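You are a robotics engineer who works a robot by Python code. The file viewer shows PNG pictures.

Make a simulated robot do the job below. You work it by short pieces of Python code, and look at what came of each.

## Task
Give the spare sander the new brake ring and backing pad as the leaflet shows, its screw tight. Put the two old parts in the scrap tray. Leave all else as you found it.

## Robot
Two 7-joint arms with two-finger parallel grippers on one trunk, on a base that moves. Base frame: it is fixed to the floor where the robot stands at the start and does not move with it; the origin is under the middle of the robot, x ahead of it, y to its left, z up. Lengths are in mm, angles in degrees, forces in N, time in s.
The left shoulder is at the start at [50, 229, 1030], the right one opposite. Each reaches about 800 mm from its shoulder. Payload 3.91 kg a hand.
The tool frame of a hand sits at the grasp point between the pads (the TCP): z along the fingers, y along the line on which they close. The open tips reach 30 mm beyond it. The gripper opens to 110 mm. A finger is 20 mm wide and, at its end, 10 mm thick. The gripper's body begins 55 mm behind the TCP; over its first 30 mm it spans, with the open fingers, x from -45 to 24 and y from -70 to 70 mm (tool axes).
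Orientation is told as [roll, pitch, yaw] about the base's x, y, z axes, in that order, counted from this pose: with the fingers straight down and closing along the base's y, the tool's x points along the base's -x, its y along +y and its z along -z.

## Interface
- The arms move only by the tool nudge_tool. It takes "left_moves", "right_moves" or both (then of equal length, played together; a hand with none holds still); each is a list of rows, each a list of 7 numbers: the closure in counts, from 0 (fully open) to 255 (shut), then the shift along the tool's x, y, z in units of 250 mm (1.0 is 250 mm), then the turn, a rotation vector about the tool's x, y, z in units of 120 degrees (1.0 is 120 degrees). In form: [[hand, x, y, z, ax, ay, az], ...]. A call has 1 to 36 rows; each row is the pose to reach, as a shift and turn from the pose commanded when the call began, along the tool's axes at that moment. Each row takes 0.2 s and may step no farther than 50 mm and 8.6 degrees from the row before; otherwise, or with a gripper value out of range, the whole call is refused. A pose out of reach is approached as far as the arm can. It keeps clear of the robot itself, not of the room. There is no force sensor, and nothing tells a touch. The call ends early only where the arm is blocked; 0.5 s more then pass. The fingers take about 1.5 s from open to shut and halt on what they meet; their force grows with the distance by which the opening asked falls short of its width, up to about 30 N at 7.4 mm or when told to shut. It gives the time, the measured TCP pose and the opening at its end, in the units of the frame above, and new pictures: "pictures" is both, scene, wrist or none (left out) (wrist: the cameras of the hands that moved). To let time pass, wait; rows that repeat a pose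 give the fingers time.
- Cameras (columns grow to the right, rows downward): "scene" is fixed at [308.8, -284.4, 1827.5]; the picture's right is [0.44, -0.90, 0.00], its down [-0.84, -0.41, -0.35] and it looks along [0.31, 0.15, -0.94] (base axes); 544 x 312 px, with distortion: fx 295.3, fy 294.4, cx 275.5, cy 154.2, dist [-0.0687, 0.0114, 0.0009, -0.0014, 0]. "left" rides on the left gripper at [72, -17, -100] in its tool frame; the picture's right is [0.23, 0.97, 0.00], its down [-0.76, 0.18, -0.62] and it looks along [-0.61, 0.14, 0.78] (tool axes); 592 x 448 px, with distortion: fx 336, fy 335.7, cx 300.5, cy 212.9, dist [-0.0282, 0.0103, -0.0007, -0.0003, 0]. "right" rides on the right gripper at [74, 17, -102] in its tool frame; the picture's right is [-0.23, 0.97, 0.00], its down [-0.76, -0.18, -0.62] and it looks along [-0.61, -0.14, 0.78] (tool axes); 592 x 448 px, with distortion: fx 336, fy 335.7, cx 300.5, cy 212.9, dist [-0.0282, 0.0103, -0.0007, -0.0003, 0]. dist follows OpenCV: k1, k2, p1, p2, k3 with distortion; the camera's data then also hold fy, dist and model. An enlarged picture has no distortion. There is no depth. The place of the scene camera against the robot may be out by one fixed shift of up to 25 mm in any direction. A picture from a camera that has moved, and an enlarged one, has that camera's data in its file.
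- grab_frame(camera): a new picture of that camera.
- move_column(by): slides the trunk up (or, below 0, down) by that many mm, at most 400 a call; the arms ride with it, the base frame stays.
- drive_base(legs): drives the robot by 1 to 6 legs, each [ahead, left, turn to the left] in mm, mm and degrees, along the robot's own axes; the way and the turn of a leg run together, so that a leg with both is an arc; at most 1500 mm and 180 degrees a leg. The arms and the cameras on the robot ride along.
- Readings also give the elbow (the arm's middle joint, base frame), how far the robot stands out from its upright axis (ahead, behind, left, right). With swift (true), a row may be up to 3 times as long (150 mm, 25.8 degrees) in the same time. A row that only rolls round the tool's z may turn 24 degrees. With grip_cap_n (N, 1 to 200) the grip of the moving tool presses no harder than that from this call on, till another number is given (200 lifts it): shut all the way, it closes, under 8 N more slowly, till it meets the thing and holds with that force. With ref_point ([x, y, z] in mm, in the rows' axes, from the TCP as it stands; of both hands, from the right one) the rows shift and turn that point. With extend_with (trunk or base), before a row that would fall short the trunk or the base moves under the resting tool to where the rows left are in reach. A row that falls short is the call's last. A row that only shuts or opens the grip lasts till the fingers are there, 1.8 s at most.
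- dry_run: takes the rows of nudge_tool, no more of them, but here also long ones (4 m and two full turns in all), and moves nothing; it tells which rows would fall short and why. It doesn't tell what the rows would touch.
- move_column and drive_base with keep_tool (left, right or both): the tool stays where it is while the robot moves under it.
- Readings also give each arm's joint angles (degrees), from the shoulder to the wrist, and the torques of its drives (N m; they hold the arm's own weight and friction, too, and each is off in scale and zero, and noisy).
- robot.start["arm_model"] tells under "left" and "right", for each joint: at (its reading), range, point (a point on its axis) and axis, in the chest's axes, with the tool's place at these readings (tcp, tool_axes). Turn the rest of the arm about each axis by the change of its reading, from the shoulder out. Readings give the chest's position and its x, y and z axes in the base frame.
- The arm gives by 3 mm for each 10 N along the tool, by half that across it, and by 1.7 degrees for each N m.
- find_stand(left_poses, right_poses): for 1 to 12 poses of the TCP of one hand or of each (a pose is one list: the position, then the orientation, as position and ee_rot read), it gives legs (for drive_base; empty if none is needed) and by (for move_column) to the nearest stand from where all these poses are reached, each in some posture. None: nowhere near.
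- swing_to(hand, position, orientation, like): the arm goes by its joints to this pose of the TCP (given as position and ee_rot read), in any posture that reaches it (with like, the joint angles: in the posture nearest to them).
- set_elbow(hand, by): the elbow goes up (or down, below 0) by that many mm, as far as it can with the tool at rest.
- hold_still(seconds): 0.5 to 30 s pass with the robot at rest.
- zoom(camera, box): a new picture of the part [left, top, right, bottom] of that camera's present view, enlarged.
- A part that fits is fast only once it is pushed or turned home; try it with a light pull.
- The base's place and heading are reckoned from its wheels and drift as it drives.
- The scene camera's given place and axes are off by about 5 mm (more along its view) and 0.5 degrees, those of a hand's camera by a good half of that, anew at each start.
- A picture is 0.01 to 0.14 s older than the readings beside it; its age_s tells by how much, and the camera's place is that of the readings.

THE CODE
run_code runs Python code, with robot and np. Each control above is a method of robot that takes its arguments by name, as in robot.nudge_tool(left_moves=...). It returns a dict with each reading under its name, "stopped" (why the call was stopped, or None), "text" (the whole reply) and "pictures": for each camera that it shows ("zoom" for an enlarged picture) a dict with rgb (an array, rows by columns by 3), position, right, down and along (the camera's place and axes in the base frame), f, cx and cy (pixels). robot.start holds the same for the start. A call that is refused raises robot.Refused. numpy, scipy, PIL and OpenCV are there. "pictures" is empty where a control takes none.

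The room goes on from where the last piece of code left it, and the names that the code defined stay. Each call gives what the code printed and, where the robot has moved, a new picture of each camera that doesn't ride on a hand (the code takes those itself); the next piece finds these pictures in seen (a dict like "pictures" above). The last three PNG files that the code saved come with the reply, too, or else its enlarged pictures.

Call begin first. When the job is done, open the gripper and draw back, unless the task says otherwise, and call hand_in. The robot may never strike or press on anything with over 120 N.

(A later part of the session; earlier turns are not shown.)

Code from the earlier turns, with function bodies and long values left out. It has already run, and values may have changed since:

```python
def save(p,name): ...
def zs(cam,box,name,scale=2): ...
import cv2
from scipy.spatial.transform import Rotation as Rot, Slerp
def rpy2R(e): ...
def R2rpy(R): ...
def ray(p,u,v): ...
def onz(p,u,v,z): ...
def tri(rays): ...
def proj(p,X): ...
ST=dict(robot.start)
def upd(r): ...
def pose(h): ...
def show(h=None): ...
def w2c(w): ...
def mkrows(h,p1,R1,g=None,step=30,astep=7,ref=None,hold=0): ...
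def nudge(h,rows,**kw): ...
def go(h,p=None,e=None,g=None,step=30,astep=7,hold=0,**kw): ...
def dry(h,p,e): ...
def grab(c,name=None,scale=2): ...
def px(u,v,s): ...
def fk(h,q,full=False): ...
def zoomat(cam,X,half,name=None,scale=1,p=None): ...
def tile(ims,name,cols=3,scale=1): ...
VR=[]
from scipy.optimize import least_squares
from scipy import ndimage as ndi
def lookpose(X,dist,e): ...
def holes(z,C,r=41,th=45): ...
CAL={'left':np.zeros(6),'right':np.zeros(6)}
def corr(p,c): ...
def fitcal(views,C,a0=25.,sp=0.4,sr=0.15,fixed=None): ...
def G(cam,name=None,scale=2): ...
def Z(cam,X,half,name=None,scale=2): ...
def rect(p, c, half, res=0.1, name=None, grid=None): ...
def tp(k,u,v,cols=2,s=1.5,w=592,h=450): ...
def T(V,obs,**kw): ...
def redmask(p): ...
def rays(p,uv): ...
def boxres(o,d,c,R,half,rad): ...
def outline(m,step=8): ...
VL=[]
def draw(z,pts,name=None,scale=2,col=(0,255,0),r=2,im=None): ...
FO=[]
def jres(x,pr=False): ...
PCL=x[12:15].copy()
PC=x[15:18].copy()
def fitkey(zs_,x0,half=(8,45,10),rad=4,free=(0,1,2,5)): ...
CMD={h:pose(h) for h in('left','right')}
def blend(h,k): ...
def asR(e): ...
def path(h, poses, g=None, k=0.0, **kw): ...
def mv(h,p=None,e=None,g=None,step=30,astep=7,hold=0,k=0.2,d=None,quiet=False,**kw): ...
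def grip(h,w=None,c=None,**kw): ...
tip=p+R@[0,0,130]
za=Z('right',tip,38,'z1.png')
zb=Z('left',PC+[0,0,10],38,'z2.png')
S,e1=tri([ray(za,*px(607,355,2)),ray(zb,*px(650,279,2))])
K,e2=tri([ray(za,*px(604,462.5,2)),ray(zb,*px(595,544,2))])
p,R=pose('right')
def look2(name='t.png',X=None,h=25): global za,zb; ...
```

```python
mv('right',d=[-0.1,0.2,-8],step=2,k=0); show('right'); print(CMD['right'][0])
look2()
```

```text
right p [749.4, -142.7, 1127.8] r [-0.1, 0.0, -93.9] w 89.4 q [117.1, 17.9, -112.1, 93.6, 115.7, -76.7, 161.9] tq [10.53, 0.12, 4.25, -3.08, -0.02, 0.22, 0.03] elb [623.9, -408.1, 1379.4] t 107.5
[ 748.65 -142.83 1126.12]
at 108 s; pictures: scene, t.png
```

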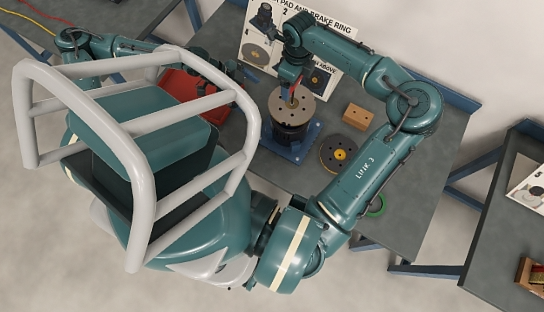

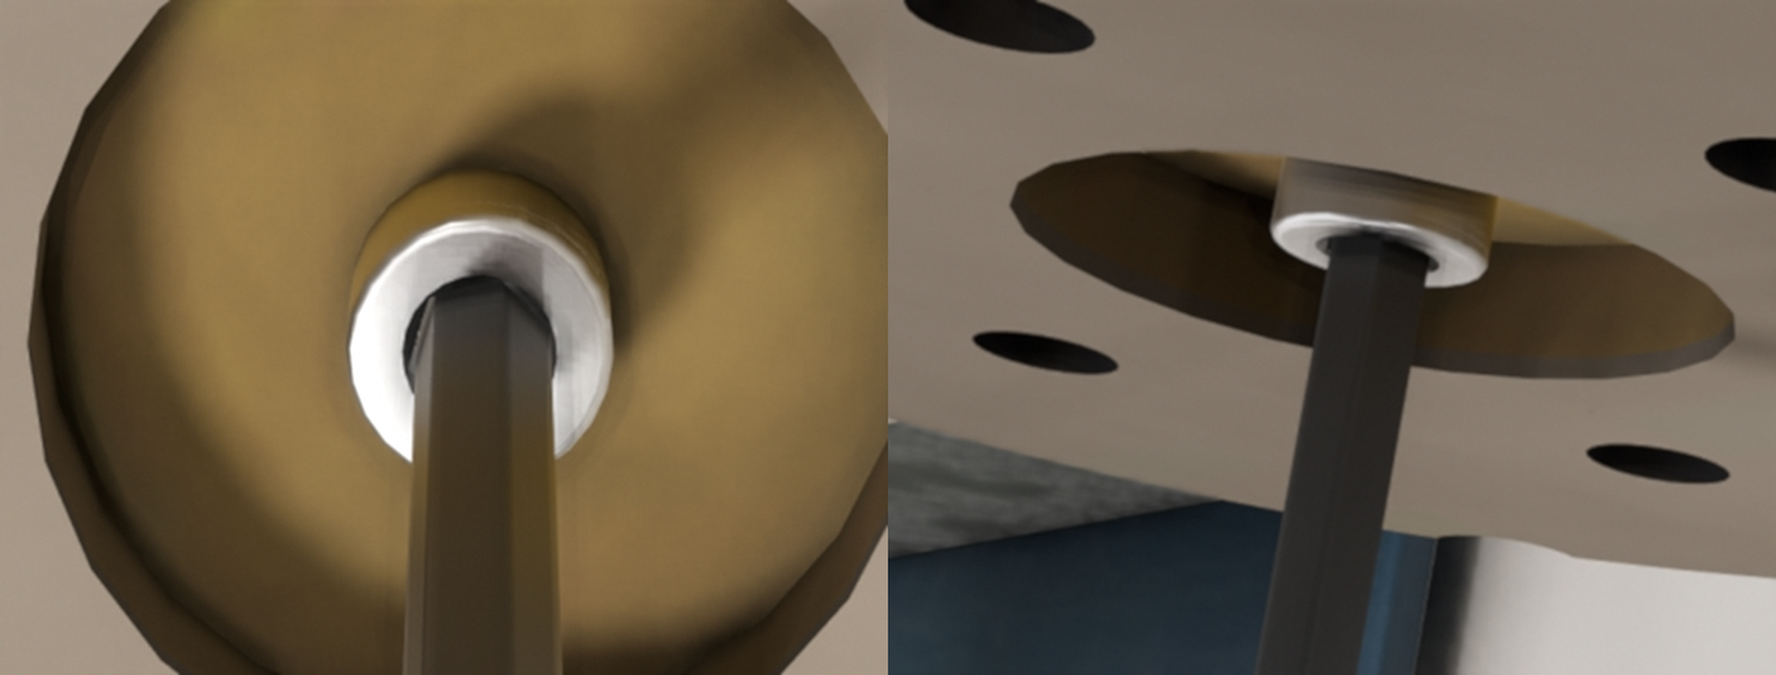

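```python
YAW=-94.
TIP=np.array([-0.5,0.5,129.8])
def turn(dy,dz=0,stepdeg=8,hold=0,h='right',piv=None):
    global YAW
    piv=TIP if piv is None else piv
    p0,Rr=CMD[h]; c=p0+Rr@piv; n=max(1,int(np.ceil(abs(dy)/stepdeg)))
    ps=[]
    for i in range(1,n+1):
        Rn=Rot.from_euler('z',dy*i/n,degrees=True).as_matrix()@Rr
        ps.append((c+[0,0,dz*i/n]-Rn@piv,Rn))
    ps+=[ps[-1]]*hold
    m=int(170/max(abs(dy)/n,1e-3))
    while ps:
        k=min(36,m); r=path(h,ps[:k]); ps=ps[k:]
        if r['stopped']: break
    YAW+=dy
    return r
def padang(cam='left'):
    z=Z(cam,PC,75); c=PCL if cam=='left' else PC
    g=cv2.GaussianBlur(z['rgb'].max(2),(3,3),0); lab,n=ndi.label(g<40); out=[]
    for i in range(1,n+1):
        m=lab==i
        if 60<m.sum()<3000:
            v,u=ndi.center_of_mass(m); X=onz(z,u,v,c[2])-c
            if abs(np.hypot(*X[:2])-42)<7: out.append(np.degrees(np.arctan2(X[1],X[0])))
    a=np.array(out); return round(float(np.degrees(np.angle(np.exp(6j*np.radians(a)).mean()))/6)%60,1),len(a)
print(padang())
for i in range(6):
    turn(4,stepdeg=2); print(YAW,ST['right_ee_rot'],ST['right_joint torques'][6],ST['right_gripper_width'],ST['right_position'],padang())
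look2(h=50)
```

```text
(25.9, 6)
-90.0 [0.0, 0.0, -89.7] 0.02 89.4 [749.2, -142.5, 1127.8] (25.8, 6)
-86.0 [0.0, -0.2, -86.3] -0.04 89.4 [749.0, -142.5, 1127.8] (25.9, 6)
-82.0 [-0.1, -0.2, -82.1] -0.11 89.4 [749.1, -142.6, 1127.8] (25.9, 6)
-78.0 [0.0, -0.2, -78.0] -0.09 89.4 [749.1, -142.6, 1127.8] (26.0, 6)
-74.0 [0.0, -0.2, -74.4] -0.05 89.4 [749.2, -142.6, 1127.8] (26.0, 6)
-70.0 [0.0, -0.2, -70.1] -0.08 89.4 [749.2, -142.5, 1127.8] (25.9, 6)
at 112 s; pictures: scene, t.png
```

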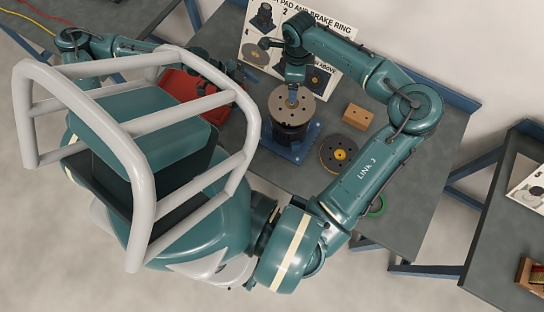

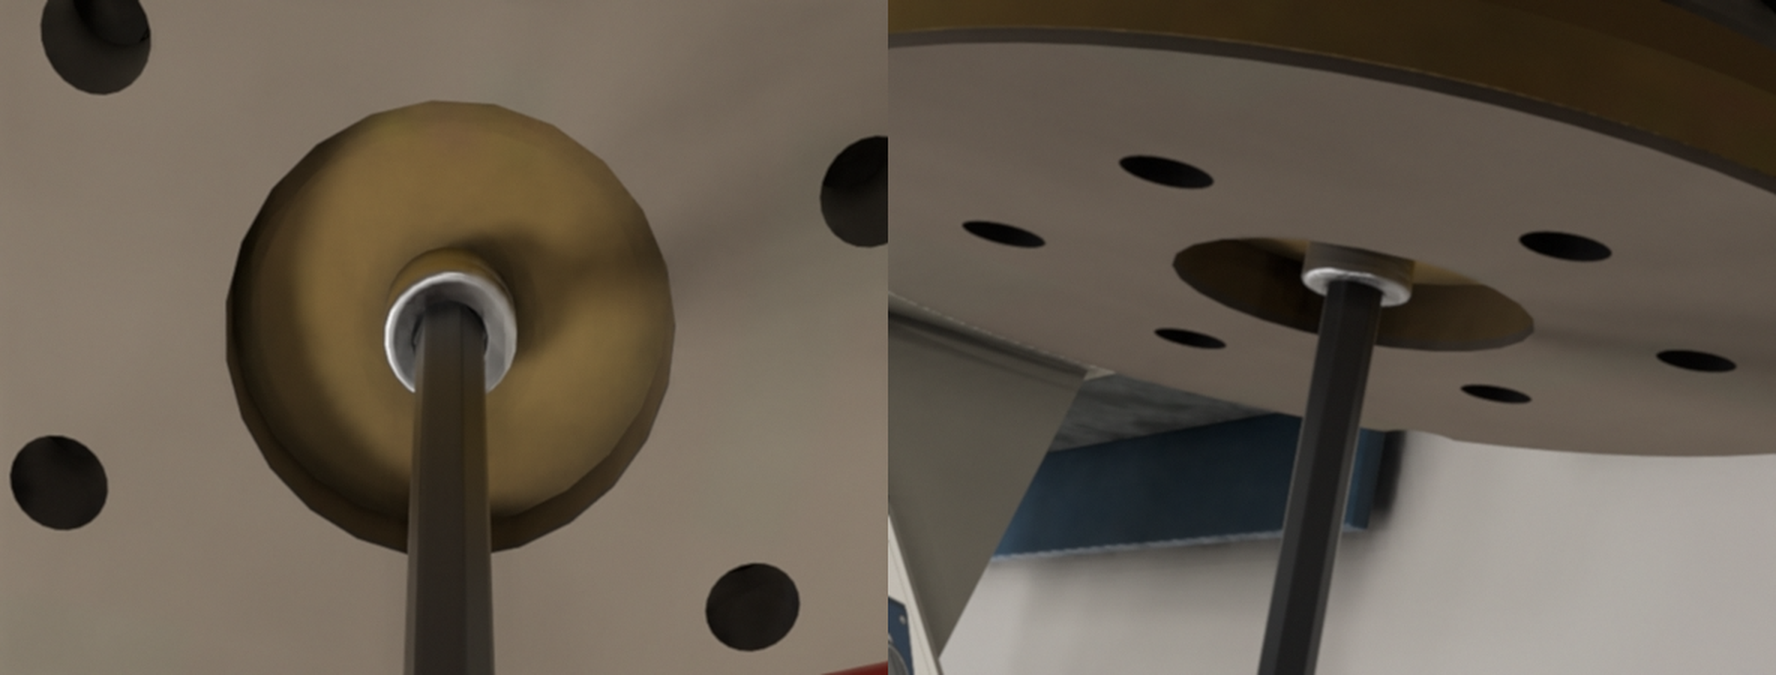

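```python
ims=[Z('left',PC+[0,0,4],25)]
def st(): print(round(YAW),ST['right_ee_rot'],'q7',ST['right_joint angles'][6],'tq',ST['right_joint torques'][0],ST['right_joint torques'][6],ST['right_gripper_width'],ST['right_position'],'cmd',CMD['right'][0])
for dy in (36,60,60,60,60):
    turn(dy,dz=dy/360*1.25,stepdeg=10); st(); ims.append(Z('left',PC+[0,0,4],25))
print(padang())
tile(ims,'t.png',3)
```

```text
-34 [-0.1, -0.3, -34.0] q7 104.7 tq 10.93 0.03 89.4 [749.0, -142.5, 1127.9] cmd [ 748.4  -143.46 1126.24]
26 [0.2, -0.5, 26.2] q7 45.5 tq 11.05 -0.01 89.4 [748.1, -142.4, 1126.9] cmd [ 748.82 -143.99 1126.45]
86 [-0.1, -0.2, 86.0] q7 -13.6 tq 11.34 0.02 89.4 [750.1, -143.0, 1127.8] cmd [ 749.48 -143.89 1126.66]
146 [-0.4, -0.2, 146.2] q7 -73.1 tq 12.19 -0.02 89.4 [749.9, -143.4, 1128.0] cmd [ 749.73 -143.26 1126.87]
206 [-0.1, -0.1, -154.0] q7 -132.9 tq 11.66 0.02 89.4 [749.9, -142.8, 1128.2] cmd [ 749.32 -142.73 1127.08]
(26.0, 6)
at 119 s; pictures: scene, t.png
```

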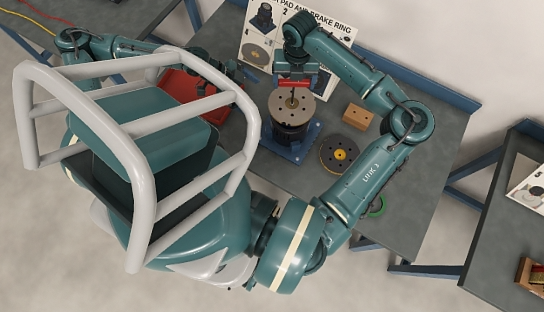

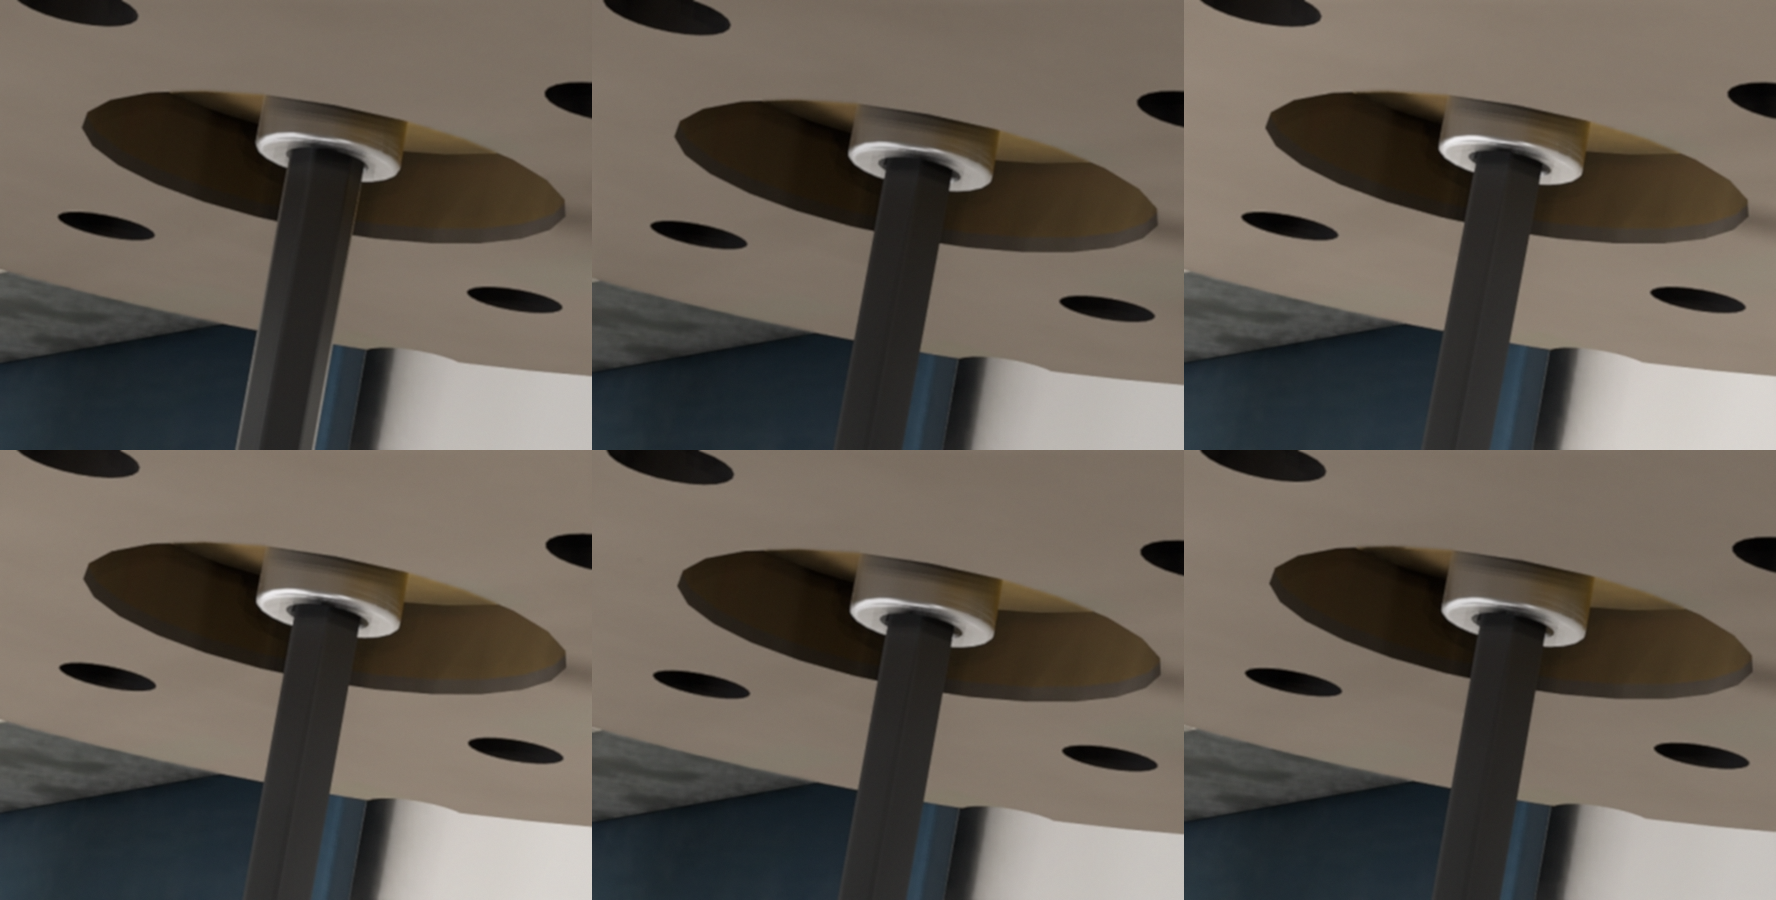

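```python
def padcentre(cam='right',zc=None,c=None):
    c=PC if c is None else c
    z=Z(cam,c,75); ob=np.array(holes(z,c,r=42,th=HTH))
    P=np.array([onz(z,u,v,c[2])[:2] for u,v in ob[:,:2]])
    a0=np.degrees(np.angle(np.exp(6j*np.radians(ob[:,2])).mean()))/6
    kk=np.round((ob[:,2]-a0)/60)
    s=least_squares(lambda x:(x[:2]+x[3]*np.stack([np.cos(np.radians(x[2]+60*kk)),np.sin(np.radians(x[2]+60*kk))],1)-P).ravel(),[c[0],c[1],a0,42])
    return s.x,len(ob),np.std(s.fun)
HTH=45
TIPC=np.array([-0.82,0.35,129.8])
def tipoff():
    x,n,sd=padcentre(); p,R=pose('right'); c=np.r_[x[:2],PC[2]]
    o=R.T@(c-p); print('centre in tool',o,'r',round(x[3],2),'n',n,'sd',round(sd,2)); return o
o_in=tipoff()
def socket(name=None,zs=None):
    z=Z('right',PC,25); return rect(z,np.r_[PC[:2],zs],10,0.04,name,grid=5)
turn(-2)
mv('right',d=[0,0,9],step=3,k=0); st(); tipoff()
turn(-301,stepdeg=20); st(); tipoff()
look2()
```

```text
centre in tool [ -2.08   0.25 123.97] r 42.25 n 4 sd 0.02
204 [-0.1, 0.2, -155.8] q7 -130.8 tq 13.41 0.08 89.4 [748.6, -141.5, 1135.6] cmd [ 749.34 -142.74 1136.08]
centre in tool [ -0.75   3.34 131.36] r 42.12 n 5 sd 0.07
-97 [-0.1, 0.0, -96.8] q7 164.1 tq 12.68 0.02 89.4 [750.4, -142.1, 1135.6] cmd [ 748.68 -142.81 1136.08]
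centre in tool [ -1.84  -0.96 131.37] r 42.2 n 5 sd 0.01
at 125 s; pictures: scene, t.png
```

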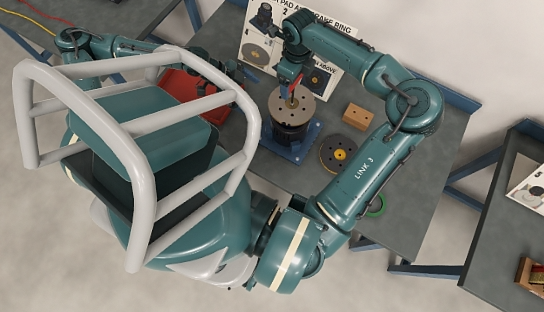

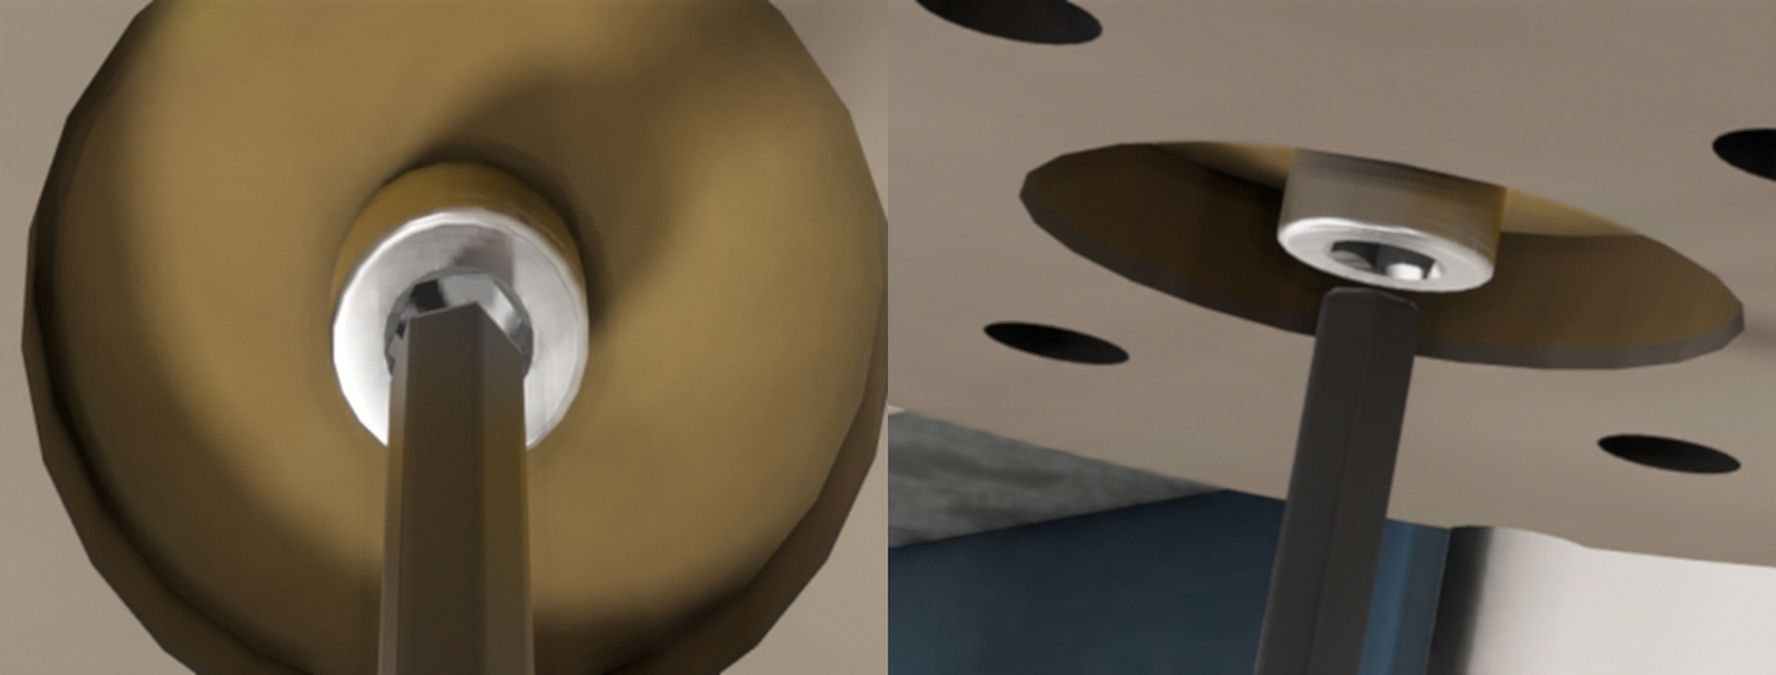

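```python
r=robot.grab_frame(camera='right'); print(r.keys()); print(r['text']); print(ST['right_position'],ST['right_ee_rot'])
p=r['pictures']['right']; print(p['position'],p['right'],p['down'],p['along'])
z=robot.zoom(camera='right',box=[200,50,400,200])['pictures']['zoom']; print(z['position'],z['right'],z['down'],z['along'])
MNT={}
for h,V in(('left',VL),('right',VR)):
    ts=[];Rs=[]
    for f,z,(pp,RR) in V:
        ts.append(RR.T@(f['position']-pp)); Rs.append(RR.T@np.stack([f['right'],f['down'],f['along']],1))
    print(h,np.mean(ts,0),np.std(ts,0)); MNT[h]=(np.mean(ts,0),Rot.from_matrix(Rs).mean().as_matrix()); print(np.round(MNT[h][1],4).tolist())
```

```text
dict_keys(['stopped', 'text', 'taken', 'pictures'])
taken
[750.4, -142.1, 1135.6] [-0.1, 0.0, -96.8]
[ 773.8  -72.5 1238.2] [ 0.94 -0.34  0.  ] [-0.27 -0.73  0.62] [-0.21 -0.59 -0.78]
[ 773.8  -72.5 1238.2] [ 0.94 -0.34  0.  ] [-0.27 -0.73  0.62] [-0.21 -0.59 -0.78]
left [  72.28  -16.69 -100.16] [0.82 0.93 1.21]
[[0.226, -0.7615, -0.6075], [0.9741, 0.1763, 0.1415], [-0.0007, -0.6238, 0.7816]]
right [  74.05   17.   -102.37] [1.31 1.25 0.94]
[[-0.2276, -0.7613, -0.6072], [0.9738, -0.1779, -0.142], [0.0001, -0.6236, 0.7818]]
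at 125 s; pictures: 261_zoom.png
```

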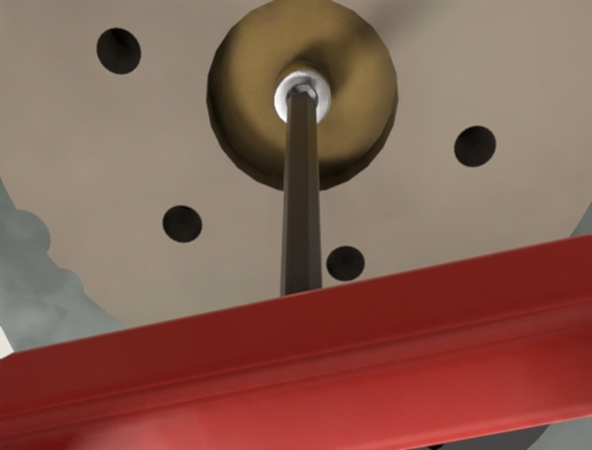

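```python
MNT['left']=(np.array([72.2,-16.8,-100.1]),MNT['left'][1]); MNT['right']=(np.array([74.0,17.0,-102.2]),MNT['right'][1])
def toolfrom(h,raw):
    Rc=np.stack([raw['right'],raw['down'],raw['along']],1); U,_,Vt=np.linalg.svd(Rc@MNT[h][1].T); R=U@Vt
    return np.array(raw['position'])-R@MNT[h][0],R
FO=[(h,z,*toolfrom(h,z),sx,sy,uv) for h,z,p,R,sx,sy,uv in FO]
s=least_squares(jres,np.r_[CAL['left'],CAL['right'],PCL,PC,42,26,10,56,30,np.zeros(6*20)]); x=s.x
print(x[:6],x[6:12],x[12:15],x[15:18],x[18:23],2*s.cost/(len(s.fun)-len(x))); jres(x,True)
CAL['left']=x[:6].copy();CAL['right']=x[6:12].copy();PCL=x[12:15].copy();PC=x[15:18].copy()
def G(cam,name=None,scale=2):
    p=grab(cam,name,scale)
    if cam in CAL: q=corr(p,CAL[cam]); q['tool']=toolfrom(cam,p); return q
    return p
def Z(cam,X,half,name=None,scale=2):
    p=G(cam); z=zoomat(cam,X,half,name,scale,p=p)
    if cam in CAL: q=corr(z,CAL[cam]); q['tool']=toolfrom(cam,z); return q
    return z
def cpose(h): return G(h)['tool']
def tipoff():
    x,n,sd=padcentre(); p,R=cpose('right'); c=np.r_[x[:2],PC[2]]
    o=R.T@(c-p); print('centre in tool',o,'r',round(x[3],2),'n',n,'sd',round(sd,2),'tcp',p,R2rpy(R)); return o
tipoff()
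look2()
p,R=za['tool']
S,e1=tri([ray(za,*tp(0,460,341)),ray(zb,*tp(1,1386,258))]); K,e2=tri([ray(za,*tp(0,460,369)),ray(zb,*tp(1,1368,308))])
print(S,K,K-S,e1,e2,R.T@(K-p),R.T@(S-p))
```

```text
[  1.12   2.53 -11.35   0.01   0.34  -0.08] [-0.3   0.4   4.37 -0.04  0.06 -0.24] [ 749.46 -141.92 1002.01] [ 748.49 -143.33 1003.17] [42.08 25.99  9.69 56.31 29.96] 0.5328371974234636
left 1 -1 [-0.18 -0.72]
left -1 -1 [-1.43  1.97]
left 1 1 [-0.45 -0.47]
left -1 1 [ 0.34 -0.18]
right 1 -1 [ 0.66 -0.42]
right -1 -1 [ 0.49 -1.96]
right 1 1 [-0.52  1.  ]
right -1 1 [0.73 0.56]
centre in tool [  0.7    0.39 132.83] r 42.16 n 5 sd 0.01 tcp [ 748.12 -143.95 1136.  ] [  0.1   -0.02 -96.97]
[ 749.73 -143.22 1001.95] [ 749.48 -143.65 1005.08] [-0.25 -0.44  3.14] [1.0063815398067237, 1.0063815398068796] [0.8836923000892207, 0.8836923000894564] [  0.5    1.09 130.91] [  0.96   1.28 134.05]
at 125 s; pictures: t.png
```

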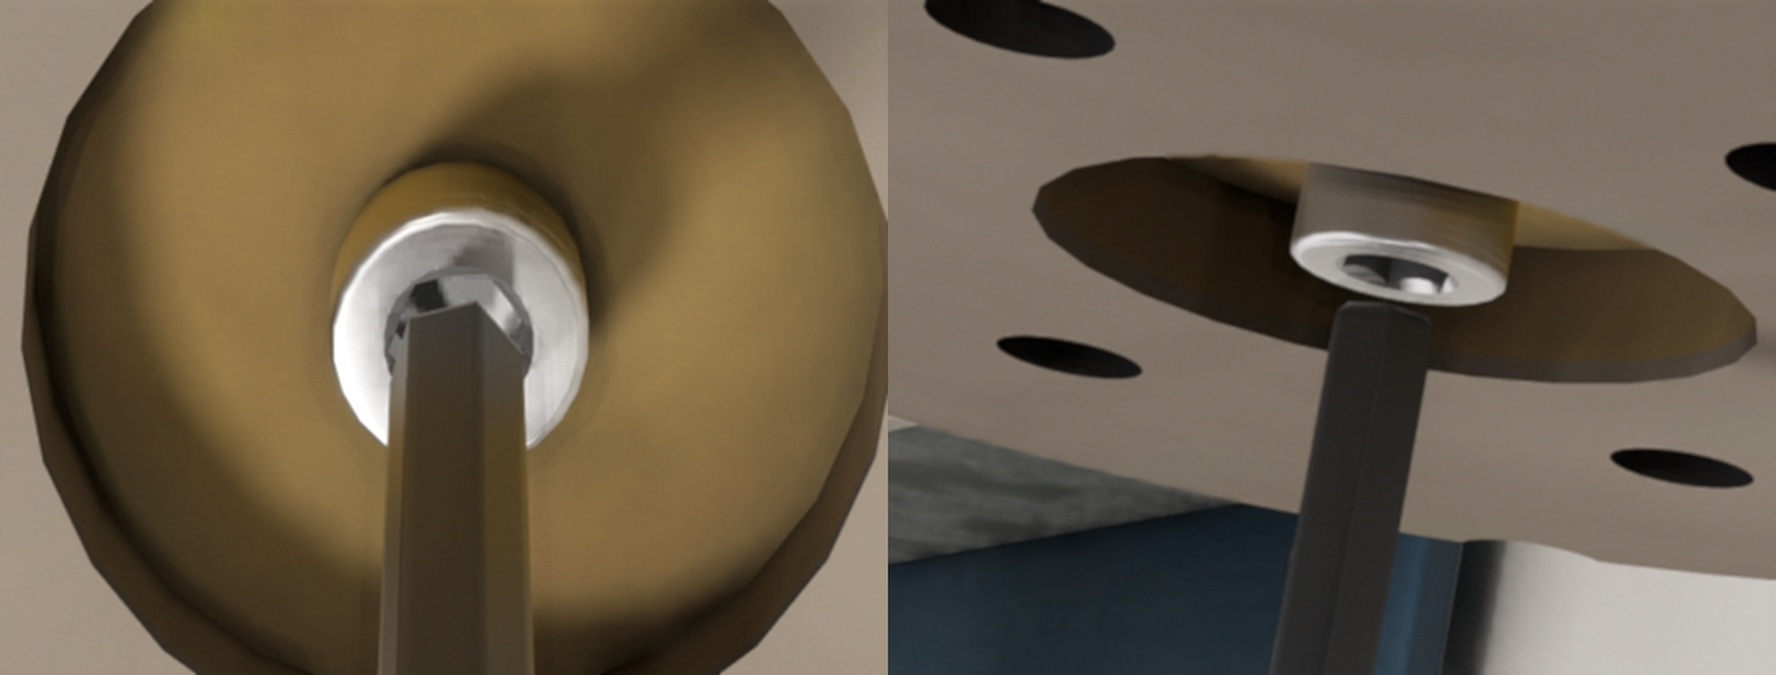

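```python
TIP=np.array([0.25,0.2,130.])
def blend(h,k):
    p,R=CMD[h]; pm,Rm=cpose(h)
    CMD[h]=(p+k*(pm-p),R@Rot.from_rotvec(k*Rot.from_matrix(R.T@Rm).as_rotvec()).as_matrix())
blend('right',0.8)
def align(tol=0.3):
    for i in range(3):
        o=tipoff(); p,R=cpose('right'); d=R@np.r_[(o-TIP)[:2],0]; d[2]=0
        if np.linalg.norm(d)<tol: return True
        if np.linalg.norm(d)>4: return False
        mv('right',d=d,k=0,quiet=True)
    return np.linalg.norm(d)<0.6
def insert(zin):
    dz=zin-1.2-cpose('right')[0][2]
    mv('right',d=[0,0,dz],step=2.5,k=0,quiet=True); z=cpose('right')[0][2]; print('inserted z',round(z,2),'expected',round(zin,2)); return z
def side(): return Z('left',PCL+[0,0,7],25)
ZIN=1129.0; TOT=300.
ims=[]
for n in range(2):
    if not align(): print('no align'); break
    z=insert(ZIN); ims.append(side())
    if z>ZIN+1.0: print('not in'); break
    turn(303,dz=1.04,stepdeg=12); TOT+=300; ZIN+=1.04; print('end z',cpose('right')[0][2]); st(); ims.append(side())
    turn(-2); mv('right',d=[0,0,8.5],step=3,k=0,quiet=True); ims.append(side())
    turn(-301,stepdeg=20)
tile(ims,'t.png',3)
```

```text
centre in tool [  0.7    0.39 132.83] r 42.16 n 5 sd 0.01 tcp [ 748.12 -143.95 1136.  ] [  0.1   -0.02 -96.97]
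centre in tool [  0.36  -0.26 132.27] r 42.08 n 5 sd 0.01 tcp [ 749.14 -143.38 1135.44] [ -0.    -0.03 -96.88]
centre in tool [  0.19  -0.6  132.27] r 42.09 n 5 sd 0.01 tcp [ 749.11 -143.3  1135.43] [  0.01  -0.03 -96.85]
no align
Traceback (most recent call last):
  File "code36", line 27, in <module>
    tile(ims,'t.png',3)
    ~~~~^^^^^^^^^^^^^^^
  File "code12", line 14, in tile
    h=max(i.shape[0] for i in ims);w=max(i.shape[1] for i in ims);rows=(len(ims)+cols-1)//cols
ValueError: max() iterable argument is empty
at 126 s; pictures: scene, 271_zoom.png, 276_zoom.png, 281_zoom.png
```

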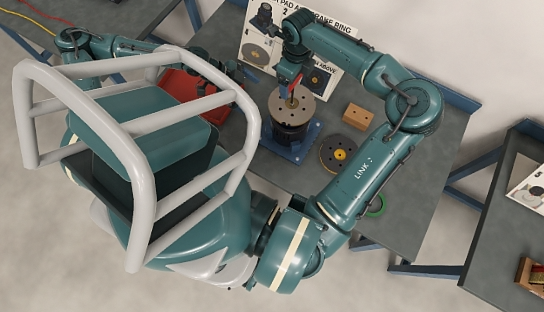

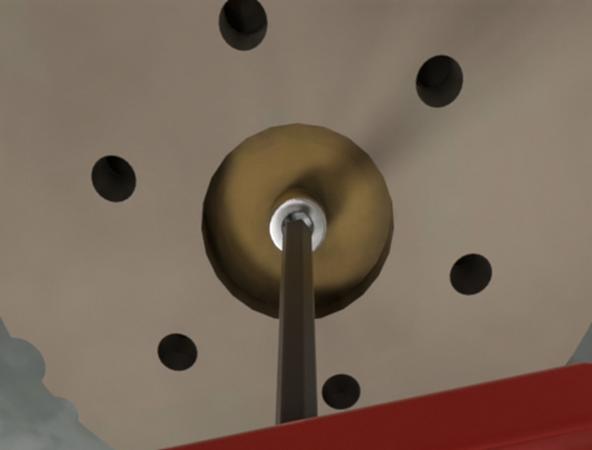

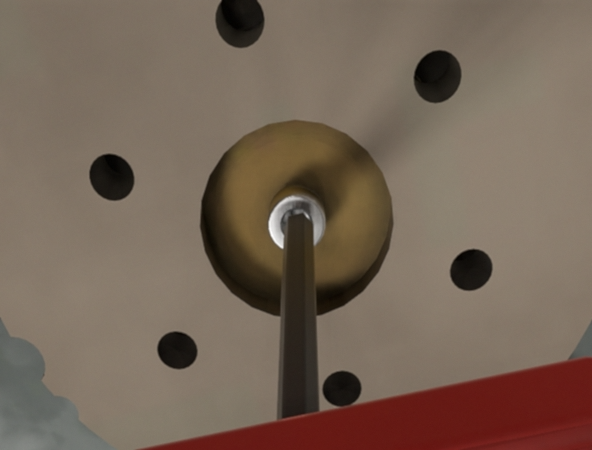

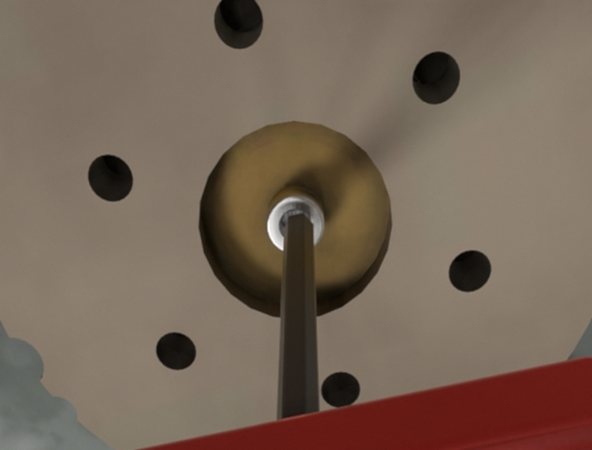

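```python
tipoff()
for i in range(3):
    upd(robot.hold_still(seconds=1)); tipoff(); print(ST['chest position'],ST['right_elbow'])
print(CMD['right'][0])
look2()
```

```text
centre in tool [  0.09   0.97 132.07] r 41.92 n 5 sd 0.01 tcp [ 748.6  -142.02 1135.24] [  0.1   -0.13 -96.81]
centre in tool [  0.08   0.84 131.87] r 41.95 n 5 sd 0.02 tcp [ 748.58 -142.01 1135.04] [  0.09  -0.13 -96.81]
[299.6, -104.5, 1245.8] [619.2, -401.6, 1384.7]
centre in tool [  0.07   0.83 131.88] r 41.94 n 5 sd 0.02 tcp [ 748.59 -142.01 1135.04] [  0.1   -0.13 -96.81]
[299.5, -104.5, 1245.8] [619.2, -401.6, 1384.7]
centre in tool [  0.08   0.83 131.88] r 41.93 n 5 sd 0.02 tcp [ 748.59 -142.01 1135.04] [  0.1   -0.13 -96.81]
[299.5, -104.5, 1245.8] [619.2, -401.6, 1384.7]
[ 747.24 -143.1  1136.01]
at 129 s; pictures: scene, t.png
```

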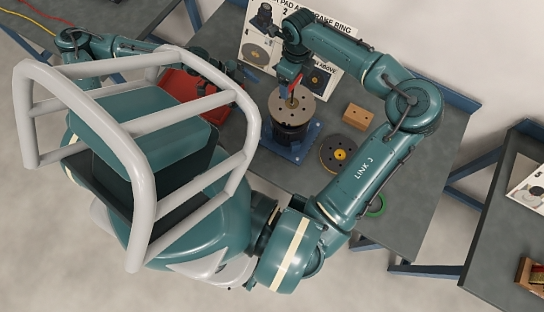

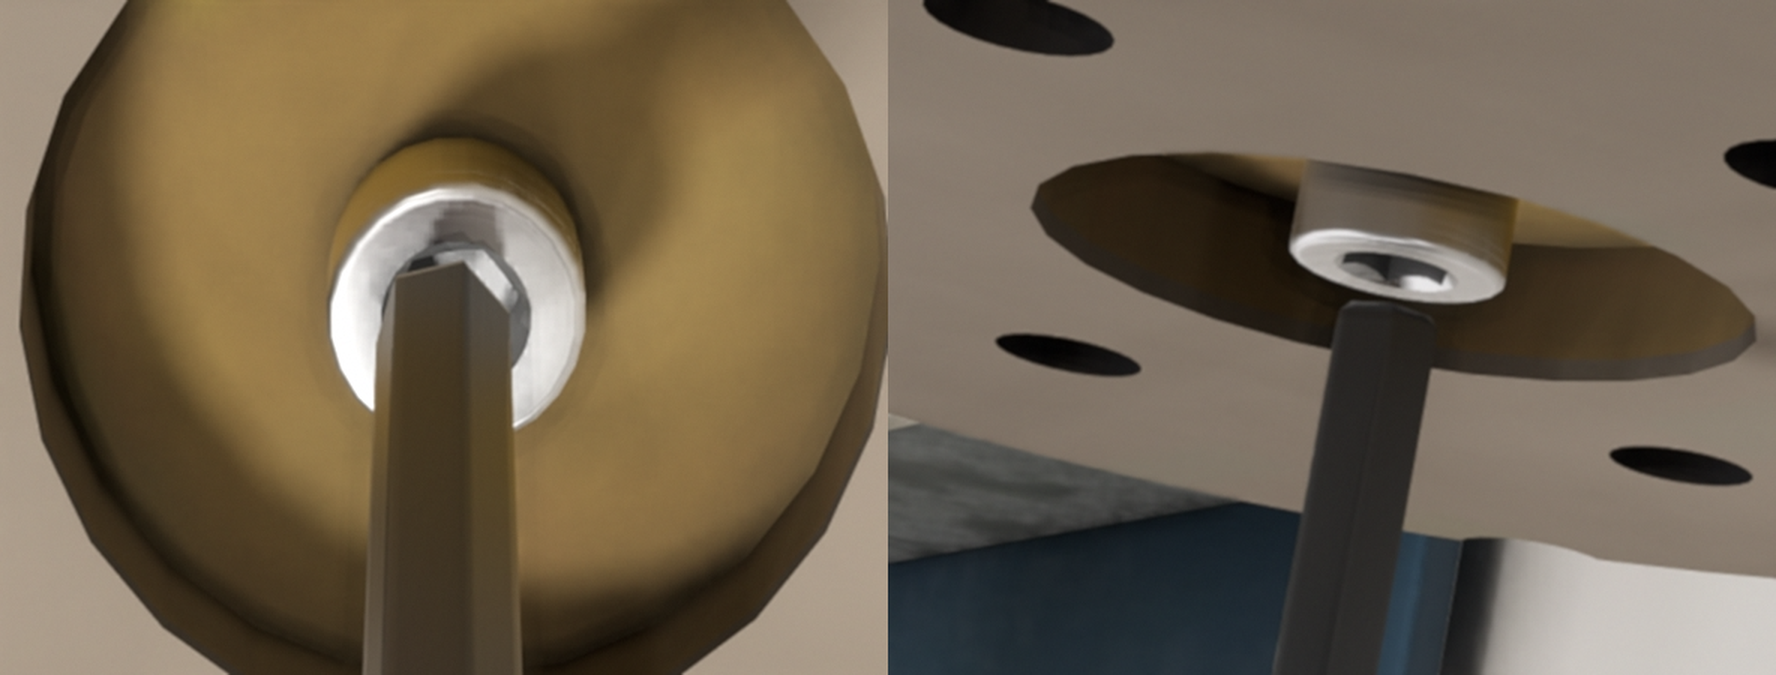

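```python
def padfit(cam='right',c=None,half=75,r=42.08):
    c=PC if c is None else c
    z=Z(cam,c,half); ob=np.array(holes(z,c,r=42,th=HTH))
    a0=np.degrees(np.angle(np.exp(6j*np.radians(ob[:,2])).mean()))/6; kk=np.round((ob[:,2]-a0)/60)
    def f(x):
        a=np.radians(x[3]+60*kk); return (proj(z,x[:3]+r*np.stack([np.cos(a),np.sin(a),0*a],1))-ob[:,:2]).ravel()
    s=least_squares(f,[*c,a0]); return s.x,len(ob),np.std(s.fun),z
def tipoff(v=True):
    x,n,sd,z=padfit(); p,R=z['tool']; o=R.T@(x[:3]-p)
    if v: print(' pad in tool',o,'n',n,'sd',round(sd,2),'ang',round(x[3],1),'yaw',round(R2rpy(R)[2],1))
    return o
def align(tol=0.3):
    for i in range(4):
        o=tipoff(); R=CMD['right'][1]; d=R@np.r_[(o-TIP)[:2],0]; d[2]=0
        if np.linalg.norm(d)<tol: return True
        if np.linalg.norm(d)>4 or i==3: break
        mv('right',d=d*0.9,k=0,quiet=True,hold=3)
    return np.linalg.norm(d)<0.6
def insert(oin):
    # oin: tool-z of the pad's top when the key is bottomed
    dz=oin-1.2-tipoff(False)[2]
    mv('right',d=[0,0,dz],step=2.5,k=0,quiet=True,hold=3); o=tipoff(); print('inserted; expected',round(oin,2)); return o[2]
print(align())
z=insert(125.7); look2(); st()
```

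```text
pad in tool [ -0.16   0.75 132.66] n 5 sd 0.08 ang 26.0 yaw -96.8
 pad in tool [  0.78   0.18 132.39] n 6 sd 0.05 ang 26.1 yaw -96.7
 pad in tool [ -0.14   0.72 132.28] n 5 sd 0.12 ang 26.1 yaw -96.7
 pad in tool [  0.71   0.12 132.99] n 5 sd 0.05 ang 26.1 yaw -96.8
True
 pad in tool [  0.72   0.27 124.81] n 4 sd 0.06 ang 26.1 yaw -96.8
inserted; expected 125.7
-97 [0.0, -0.1, -96.8] q7 164.3 tq 12.15 0.03 89.4 [749.2, -141.7, 1128.2] cmd [ 748.14 -143.45 1127.55]
at 133 s; pictures: scene, t.png
```

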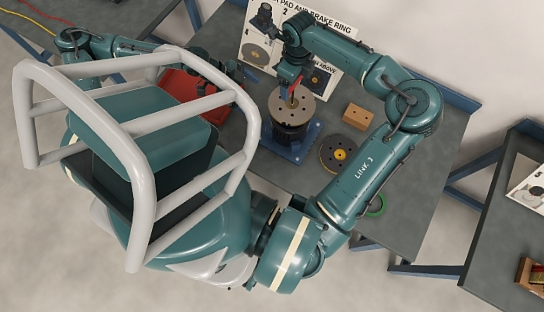

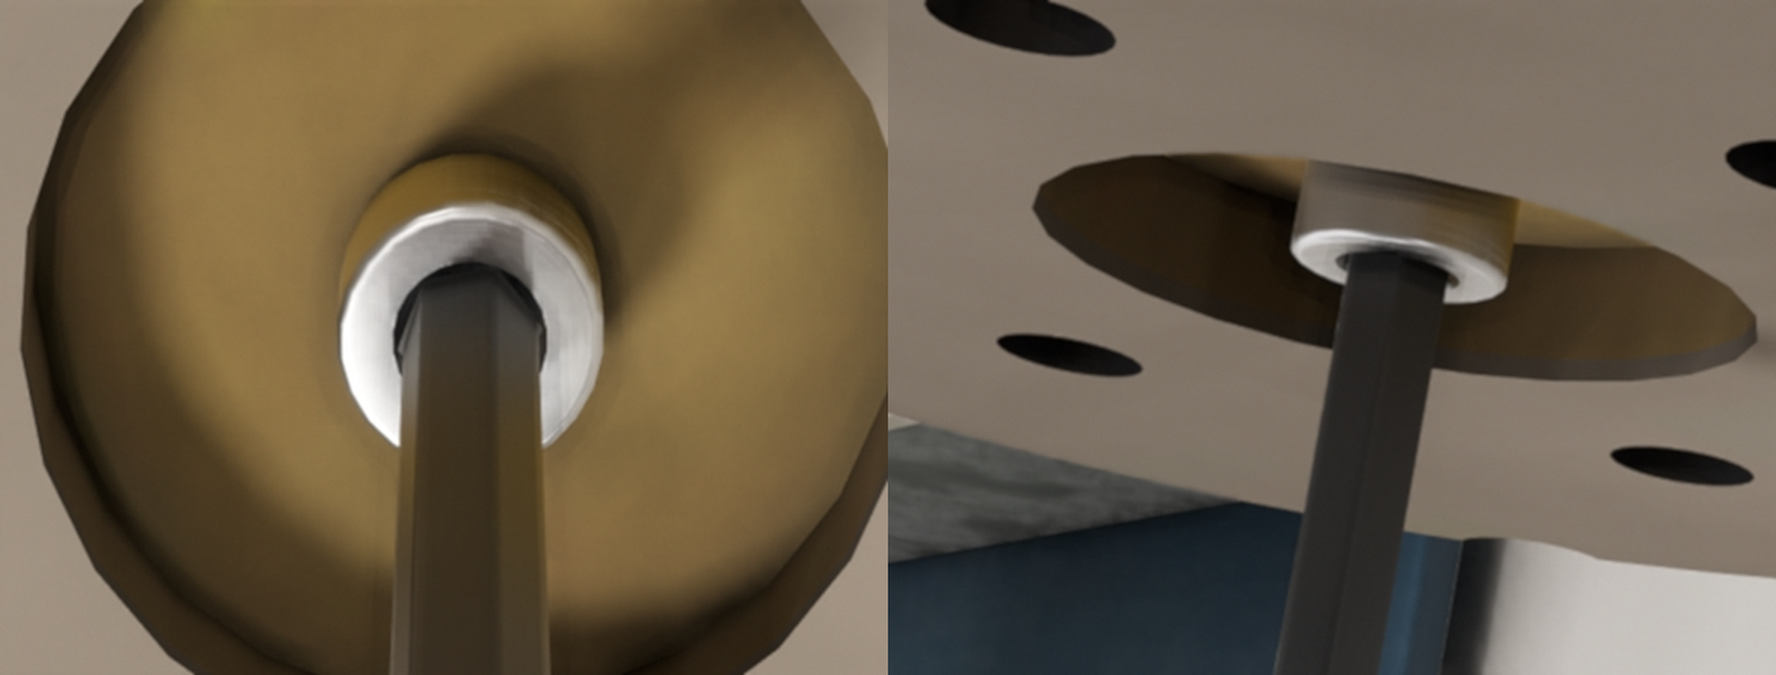

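```python
TIP=np.array([0.55,0.3,130.]); OIN=124.8; ims=[]
def unstroke(back=True):
    global TOT,OIN
    turn(303,dz=1.04,stepdeg=12,hold=2); TOT+=300; OIN+=1.04; tipoff(); st(); ims.append(side())
    turn(-2); mv('right',d=[0,0,8.5],step=3,k=0,quiet=True,hold=2); ims.append(side())
    if back: turn(-301,stepdeg=20,hold=2)
def engage():
    if not align(0.5): print('no align'); return False
    z=insert(OIN); ims.append(side())
    if z>OIN+1.0: print('not in'); return False
    return True
ims.append(side()); unstroke()
if engage(): unstroke()
print(TOT); tile(ims,'t.png',3)
```

```text
pad in tool [  0.74   0.29 125.91] n 4 sd 0.06 ang 26.0 yaw -154.1
206 [0.3, 0.0, -154.0] q7 -132.5 tq 12.18 0.05 89.4 [748.8, -142.4, 1129.4] cmd [ 748.   -142.8  1128.59]
 pad in tool [  0.36   0.2  133.3 ] n 5 sd 0.03 ang 26.1 yaw -96.6
 pad in tool [  0.71   0.28 125.87] n 4 sd 0.06 ang 26.1 yaw -96.6
inserted; expected 125.84
 pad in tool [  0.76   0.3  126.93] n 4 sd 0.04 ang 26.1 yaw -153.7
206 [0.3, 0.2, -153.7] q7 -132.7 tq 11.35 0.11 89.4 [748.3, -143.2, 1130.2] cmd [ 748.   -142.8  1129.43]
900.0
at 160 s; pictures: scene, t.png
```

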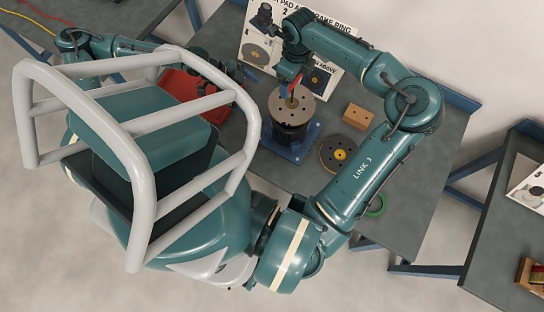

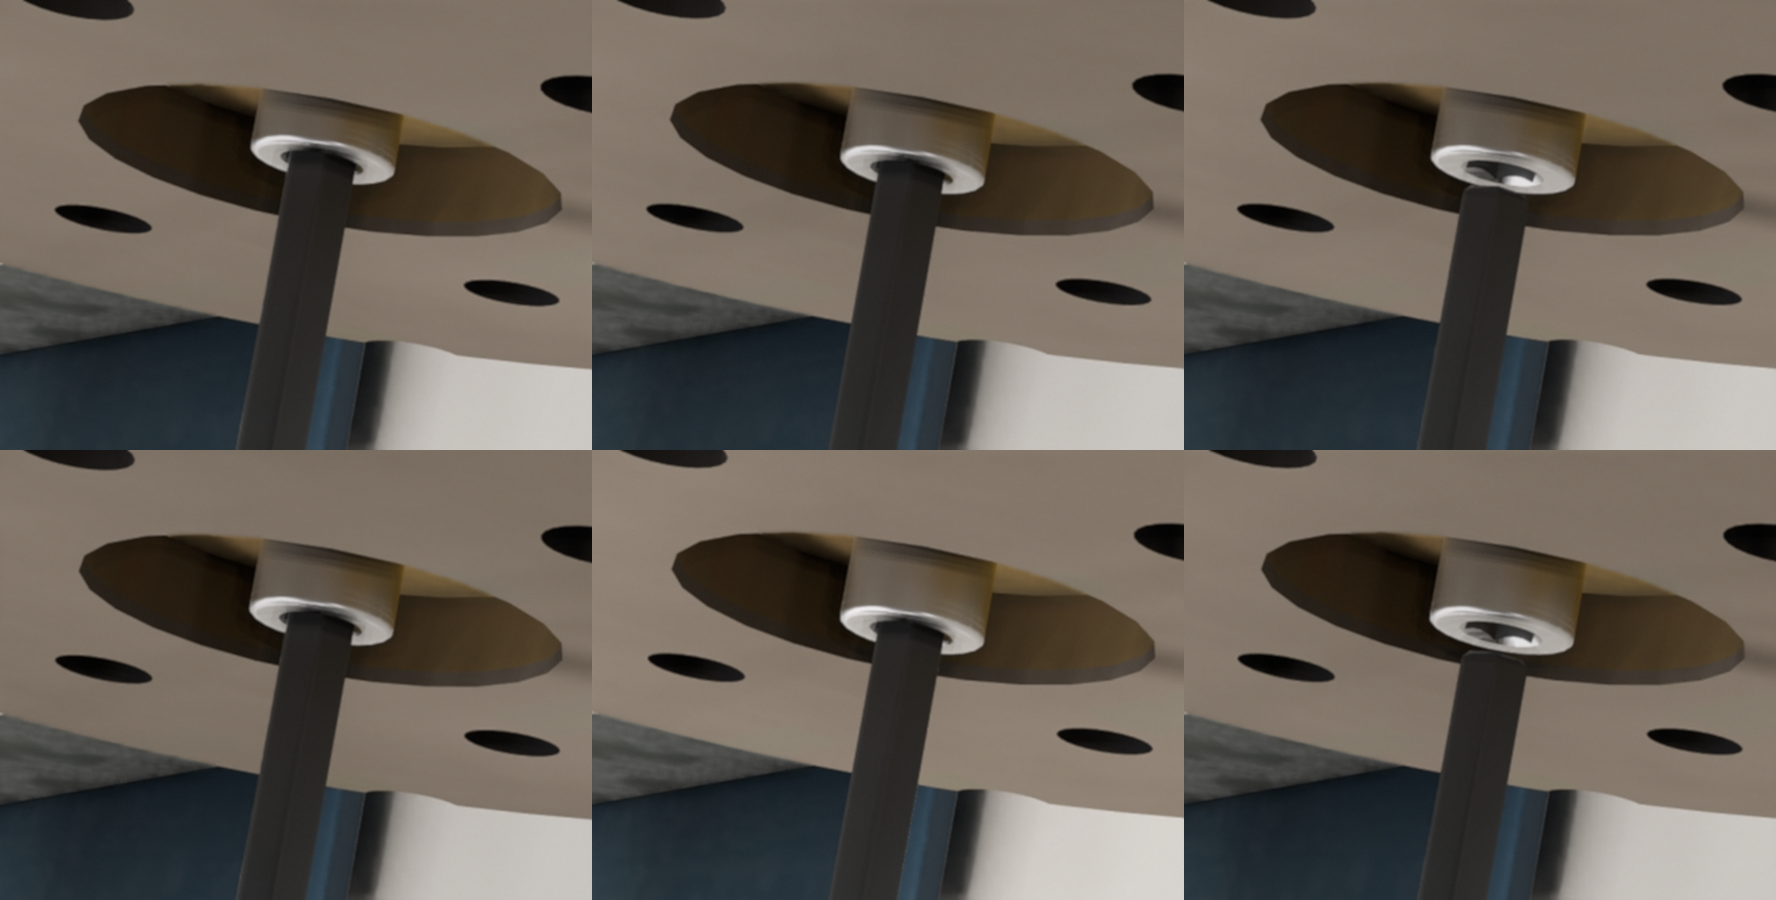

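```python
ims=[]
def stroke():
    global TOT,OIN
    if not align(0.5): print('no align'); return False
    z0=insert(OIN)
    if z0>OIN+1.0: print('not in'); return False
    turn(303,dz=1.04,stepdeg=12,hold=2); TOT+=300; z1=tipoff()[2]; st(); ims.append(side()); print('TOT',TOT,'rise',z1-z0)
    OIN=z1
    if z1-z0<0.8: return False
    turn(-2); mv('right',d=[0,0,9],step=3,k=0,quiet=True,hold=2); ims.append(side())
    turn(-301,stepdeg=20,hold=2); return True
for i in range(3):
    if not stroke(): break
tile(ims,'t.png',3)
```

```text
pad in tool [ -0.44   0.54 134.42] n 5 sd 0.07 ang 26.1 yaw -96.7
 pad in tool [  0.26  -0.1  134.82] n 5 sd 0.04 ang 26.1 yaw -96.8
 pad in tool [  0.75   0.29 126.95] n 4 sd 0.02 ang 26.1 yaw -96.7
inserted; expected 126.88
 pad in tool [  0.71   0.28 128.01] n 4 sd 0.05 ang 26.1 yaw -153.6
206 [0.2, 0.1, -153.6] q7 -132.9 tq 10.93 0.01 89.4 [749.6, -142.1, 1130.8] cmd [ 748.11 -143.71 1129.84]
TOT 1200.0 rise 1.058552491672927
 pad in tool [  1.61   0.7  134.91] n 5 sd 0.02 ang 26.2 yaw -96.8
 pad in tool [  0.63   0.38 135.35] n 5 sd 0.07 ang 26.0 yaw -97.1
 pad in tool [  0.64   0.2  128.38] n 5 sd 0.54 ang 26.2 yaw -97.0
inserted; expected 128.01
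 pad in tool [  0.38   0.51 129.26] n 5 sd 0.45 ang 26.1 yaw -153.9
206 [0.3, -0.1, -153.9] q7 -132.9 tq 12.3 0.01 89.4 [748.7, -140.9, 1131.9] cmd [ 748.58 -142.81 1131.37]
TOT 1500.0 rise 0.8734296127051095
 pad in tool [ -0.25  -0.3  137.09] n 5 sd 0.04 ang 26.1 yaw -96.7
 pad in tool [  0.31   0.52 136.83] n 5 sd 0.05 ang 26.1 yaw -96.8
 pad in tool [  0.43   0.35 129.22] n 5 sd 0.47 ang 26.0 yaw -96.8
inserted; expected 129.26
 pad in tool [  0.68   0.78 129.34] n 5 sd 0.46 ang 26.0 yaw -154.0
206 [0.1, 0.0, -154.0] q7 -132.6 tq 12.95 0.09 89.4 [748.7, -141.0, 1132.2] cmd [ 747.96 -143.46 1132.65]
TOT 1800.0 rise 0.1184282516937003
at 197 s; pictures: scene, t.png
```

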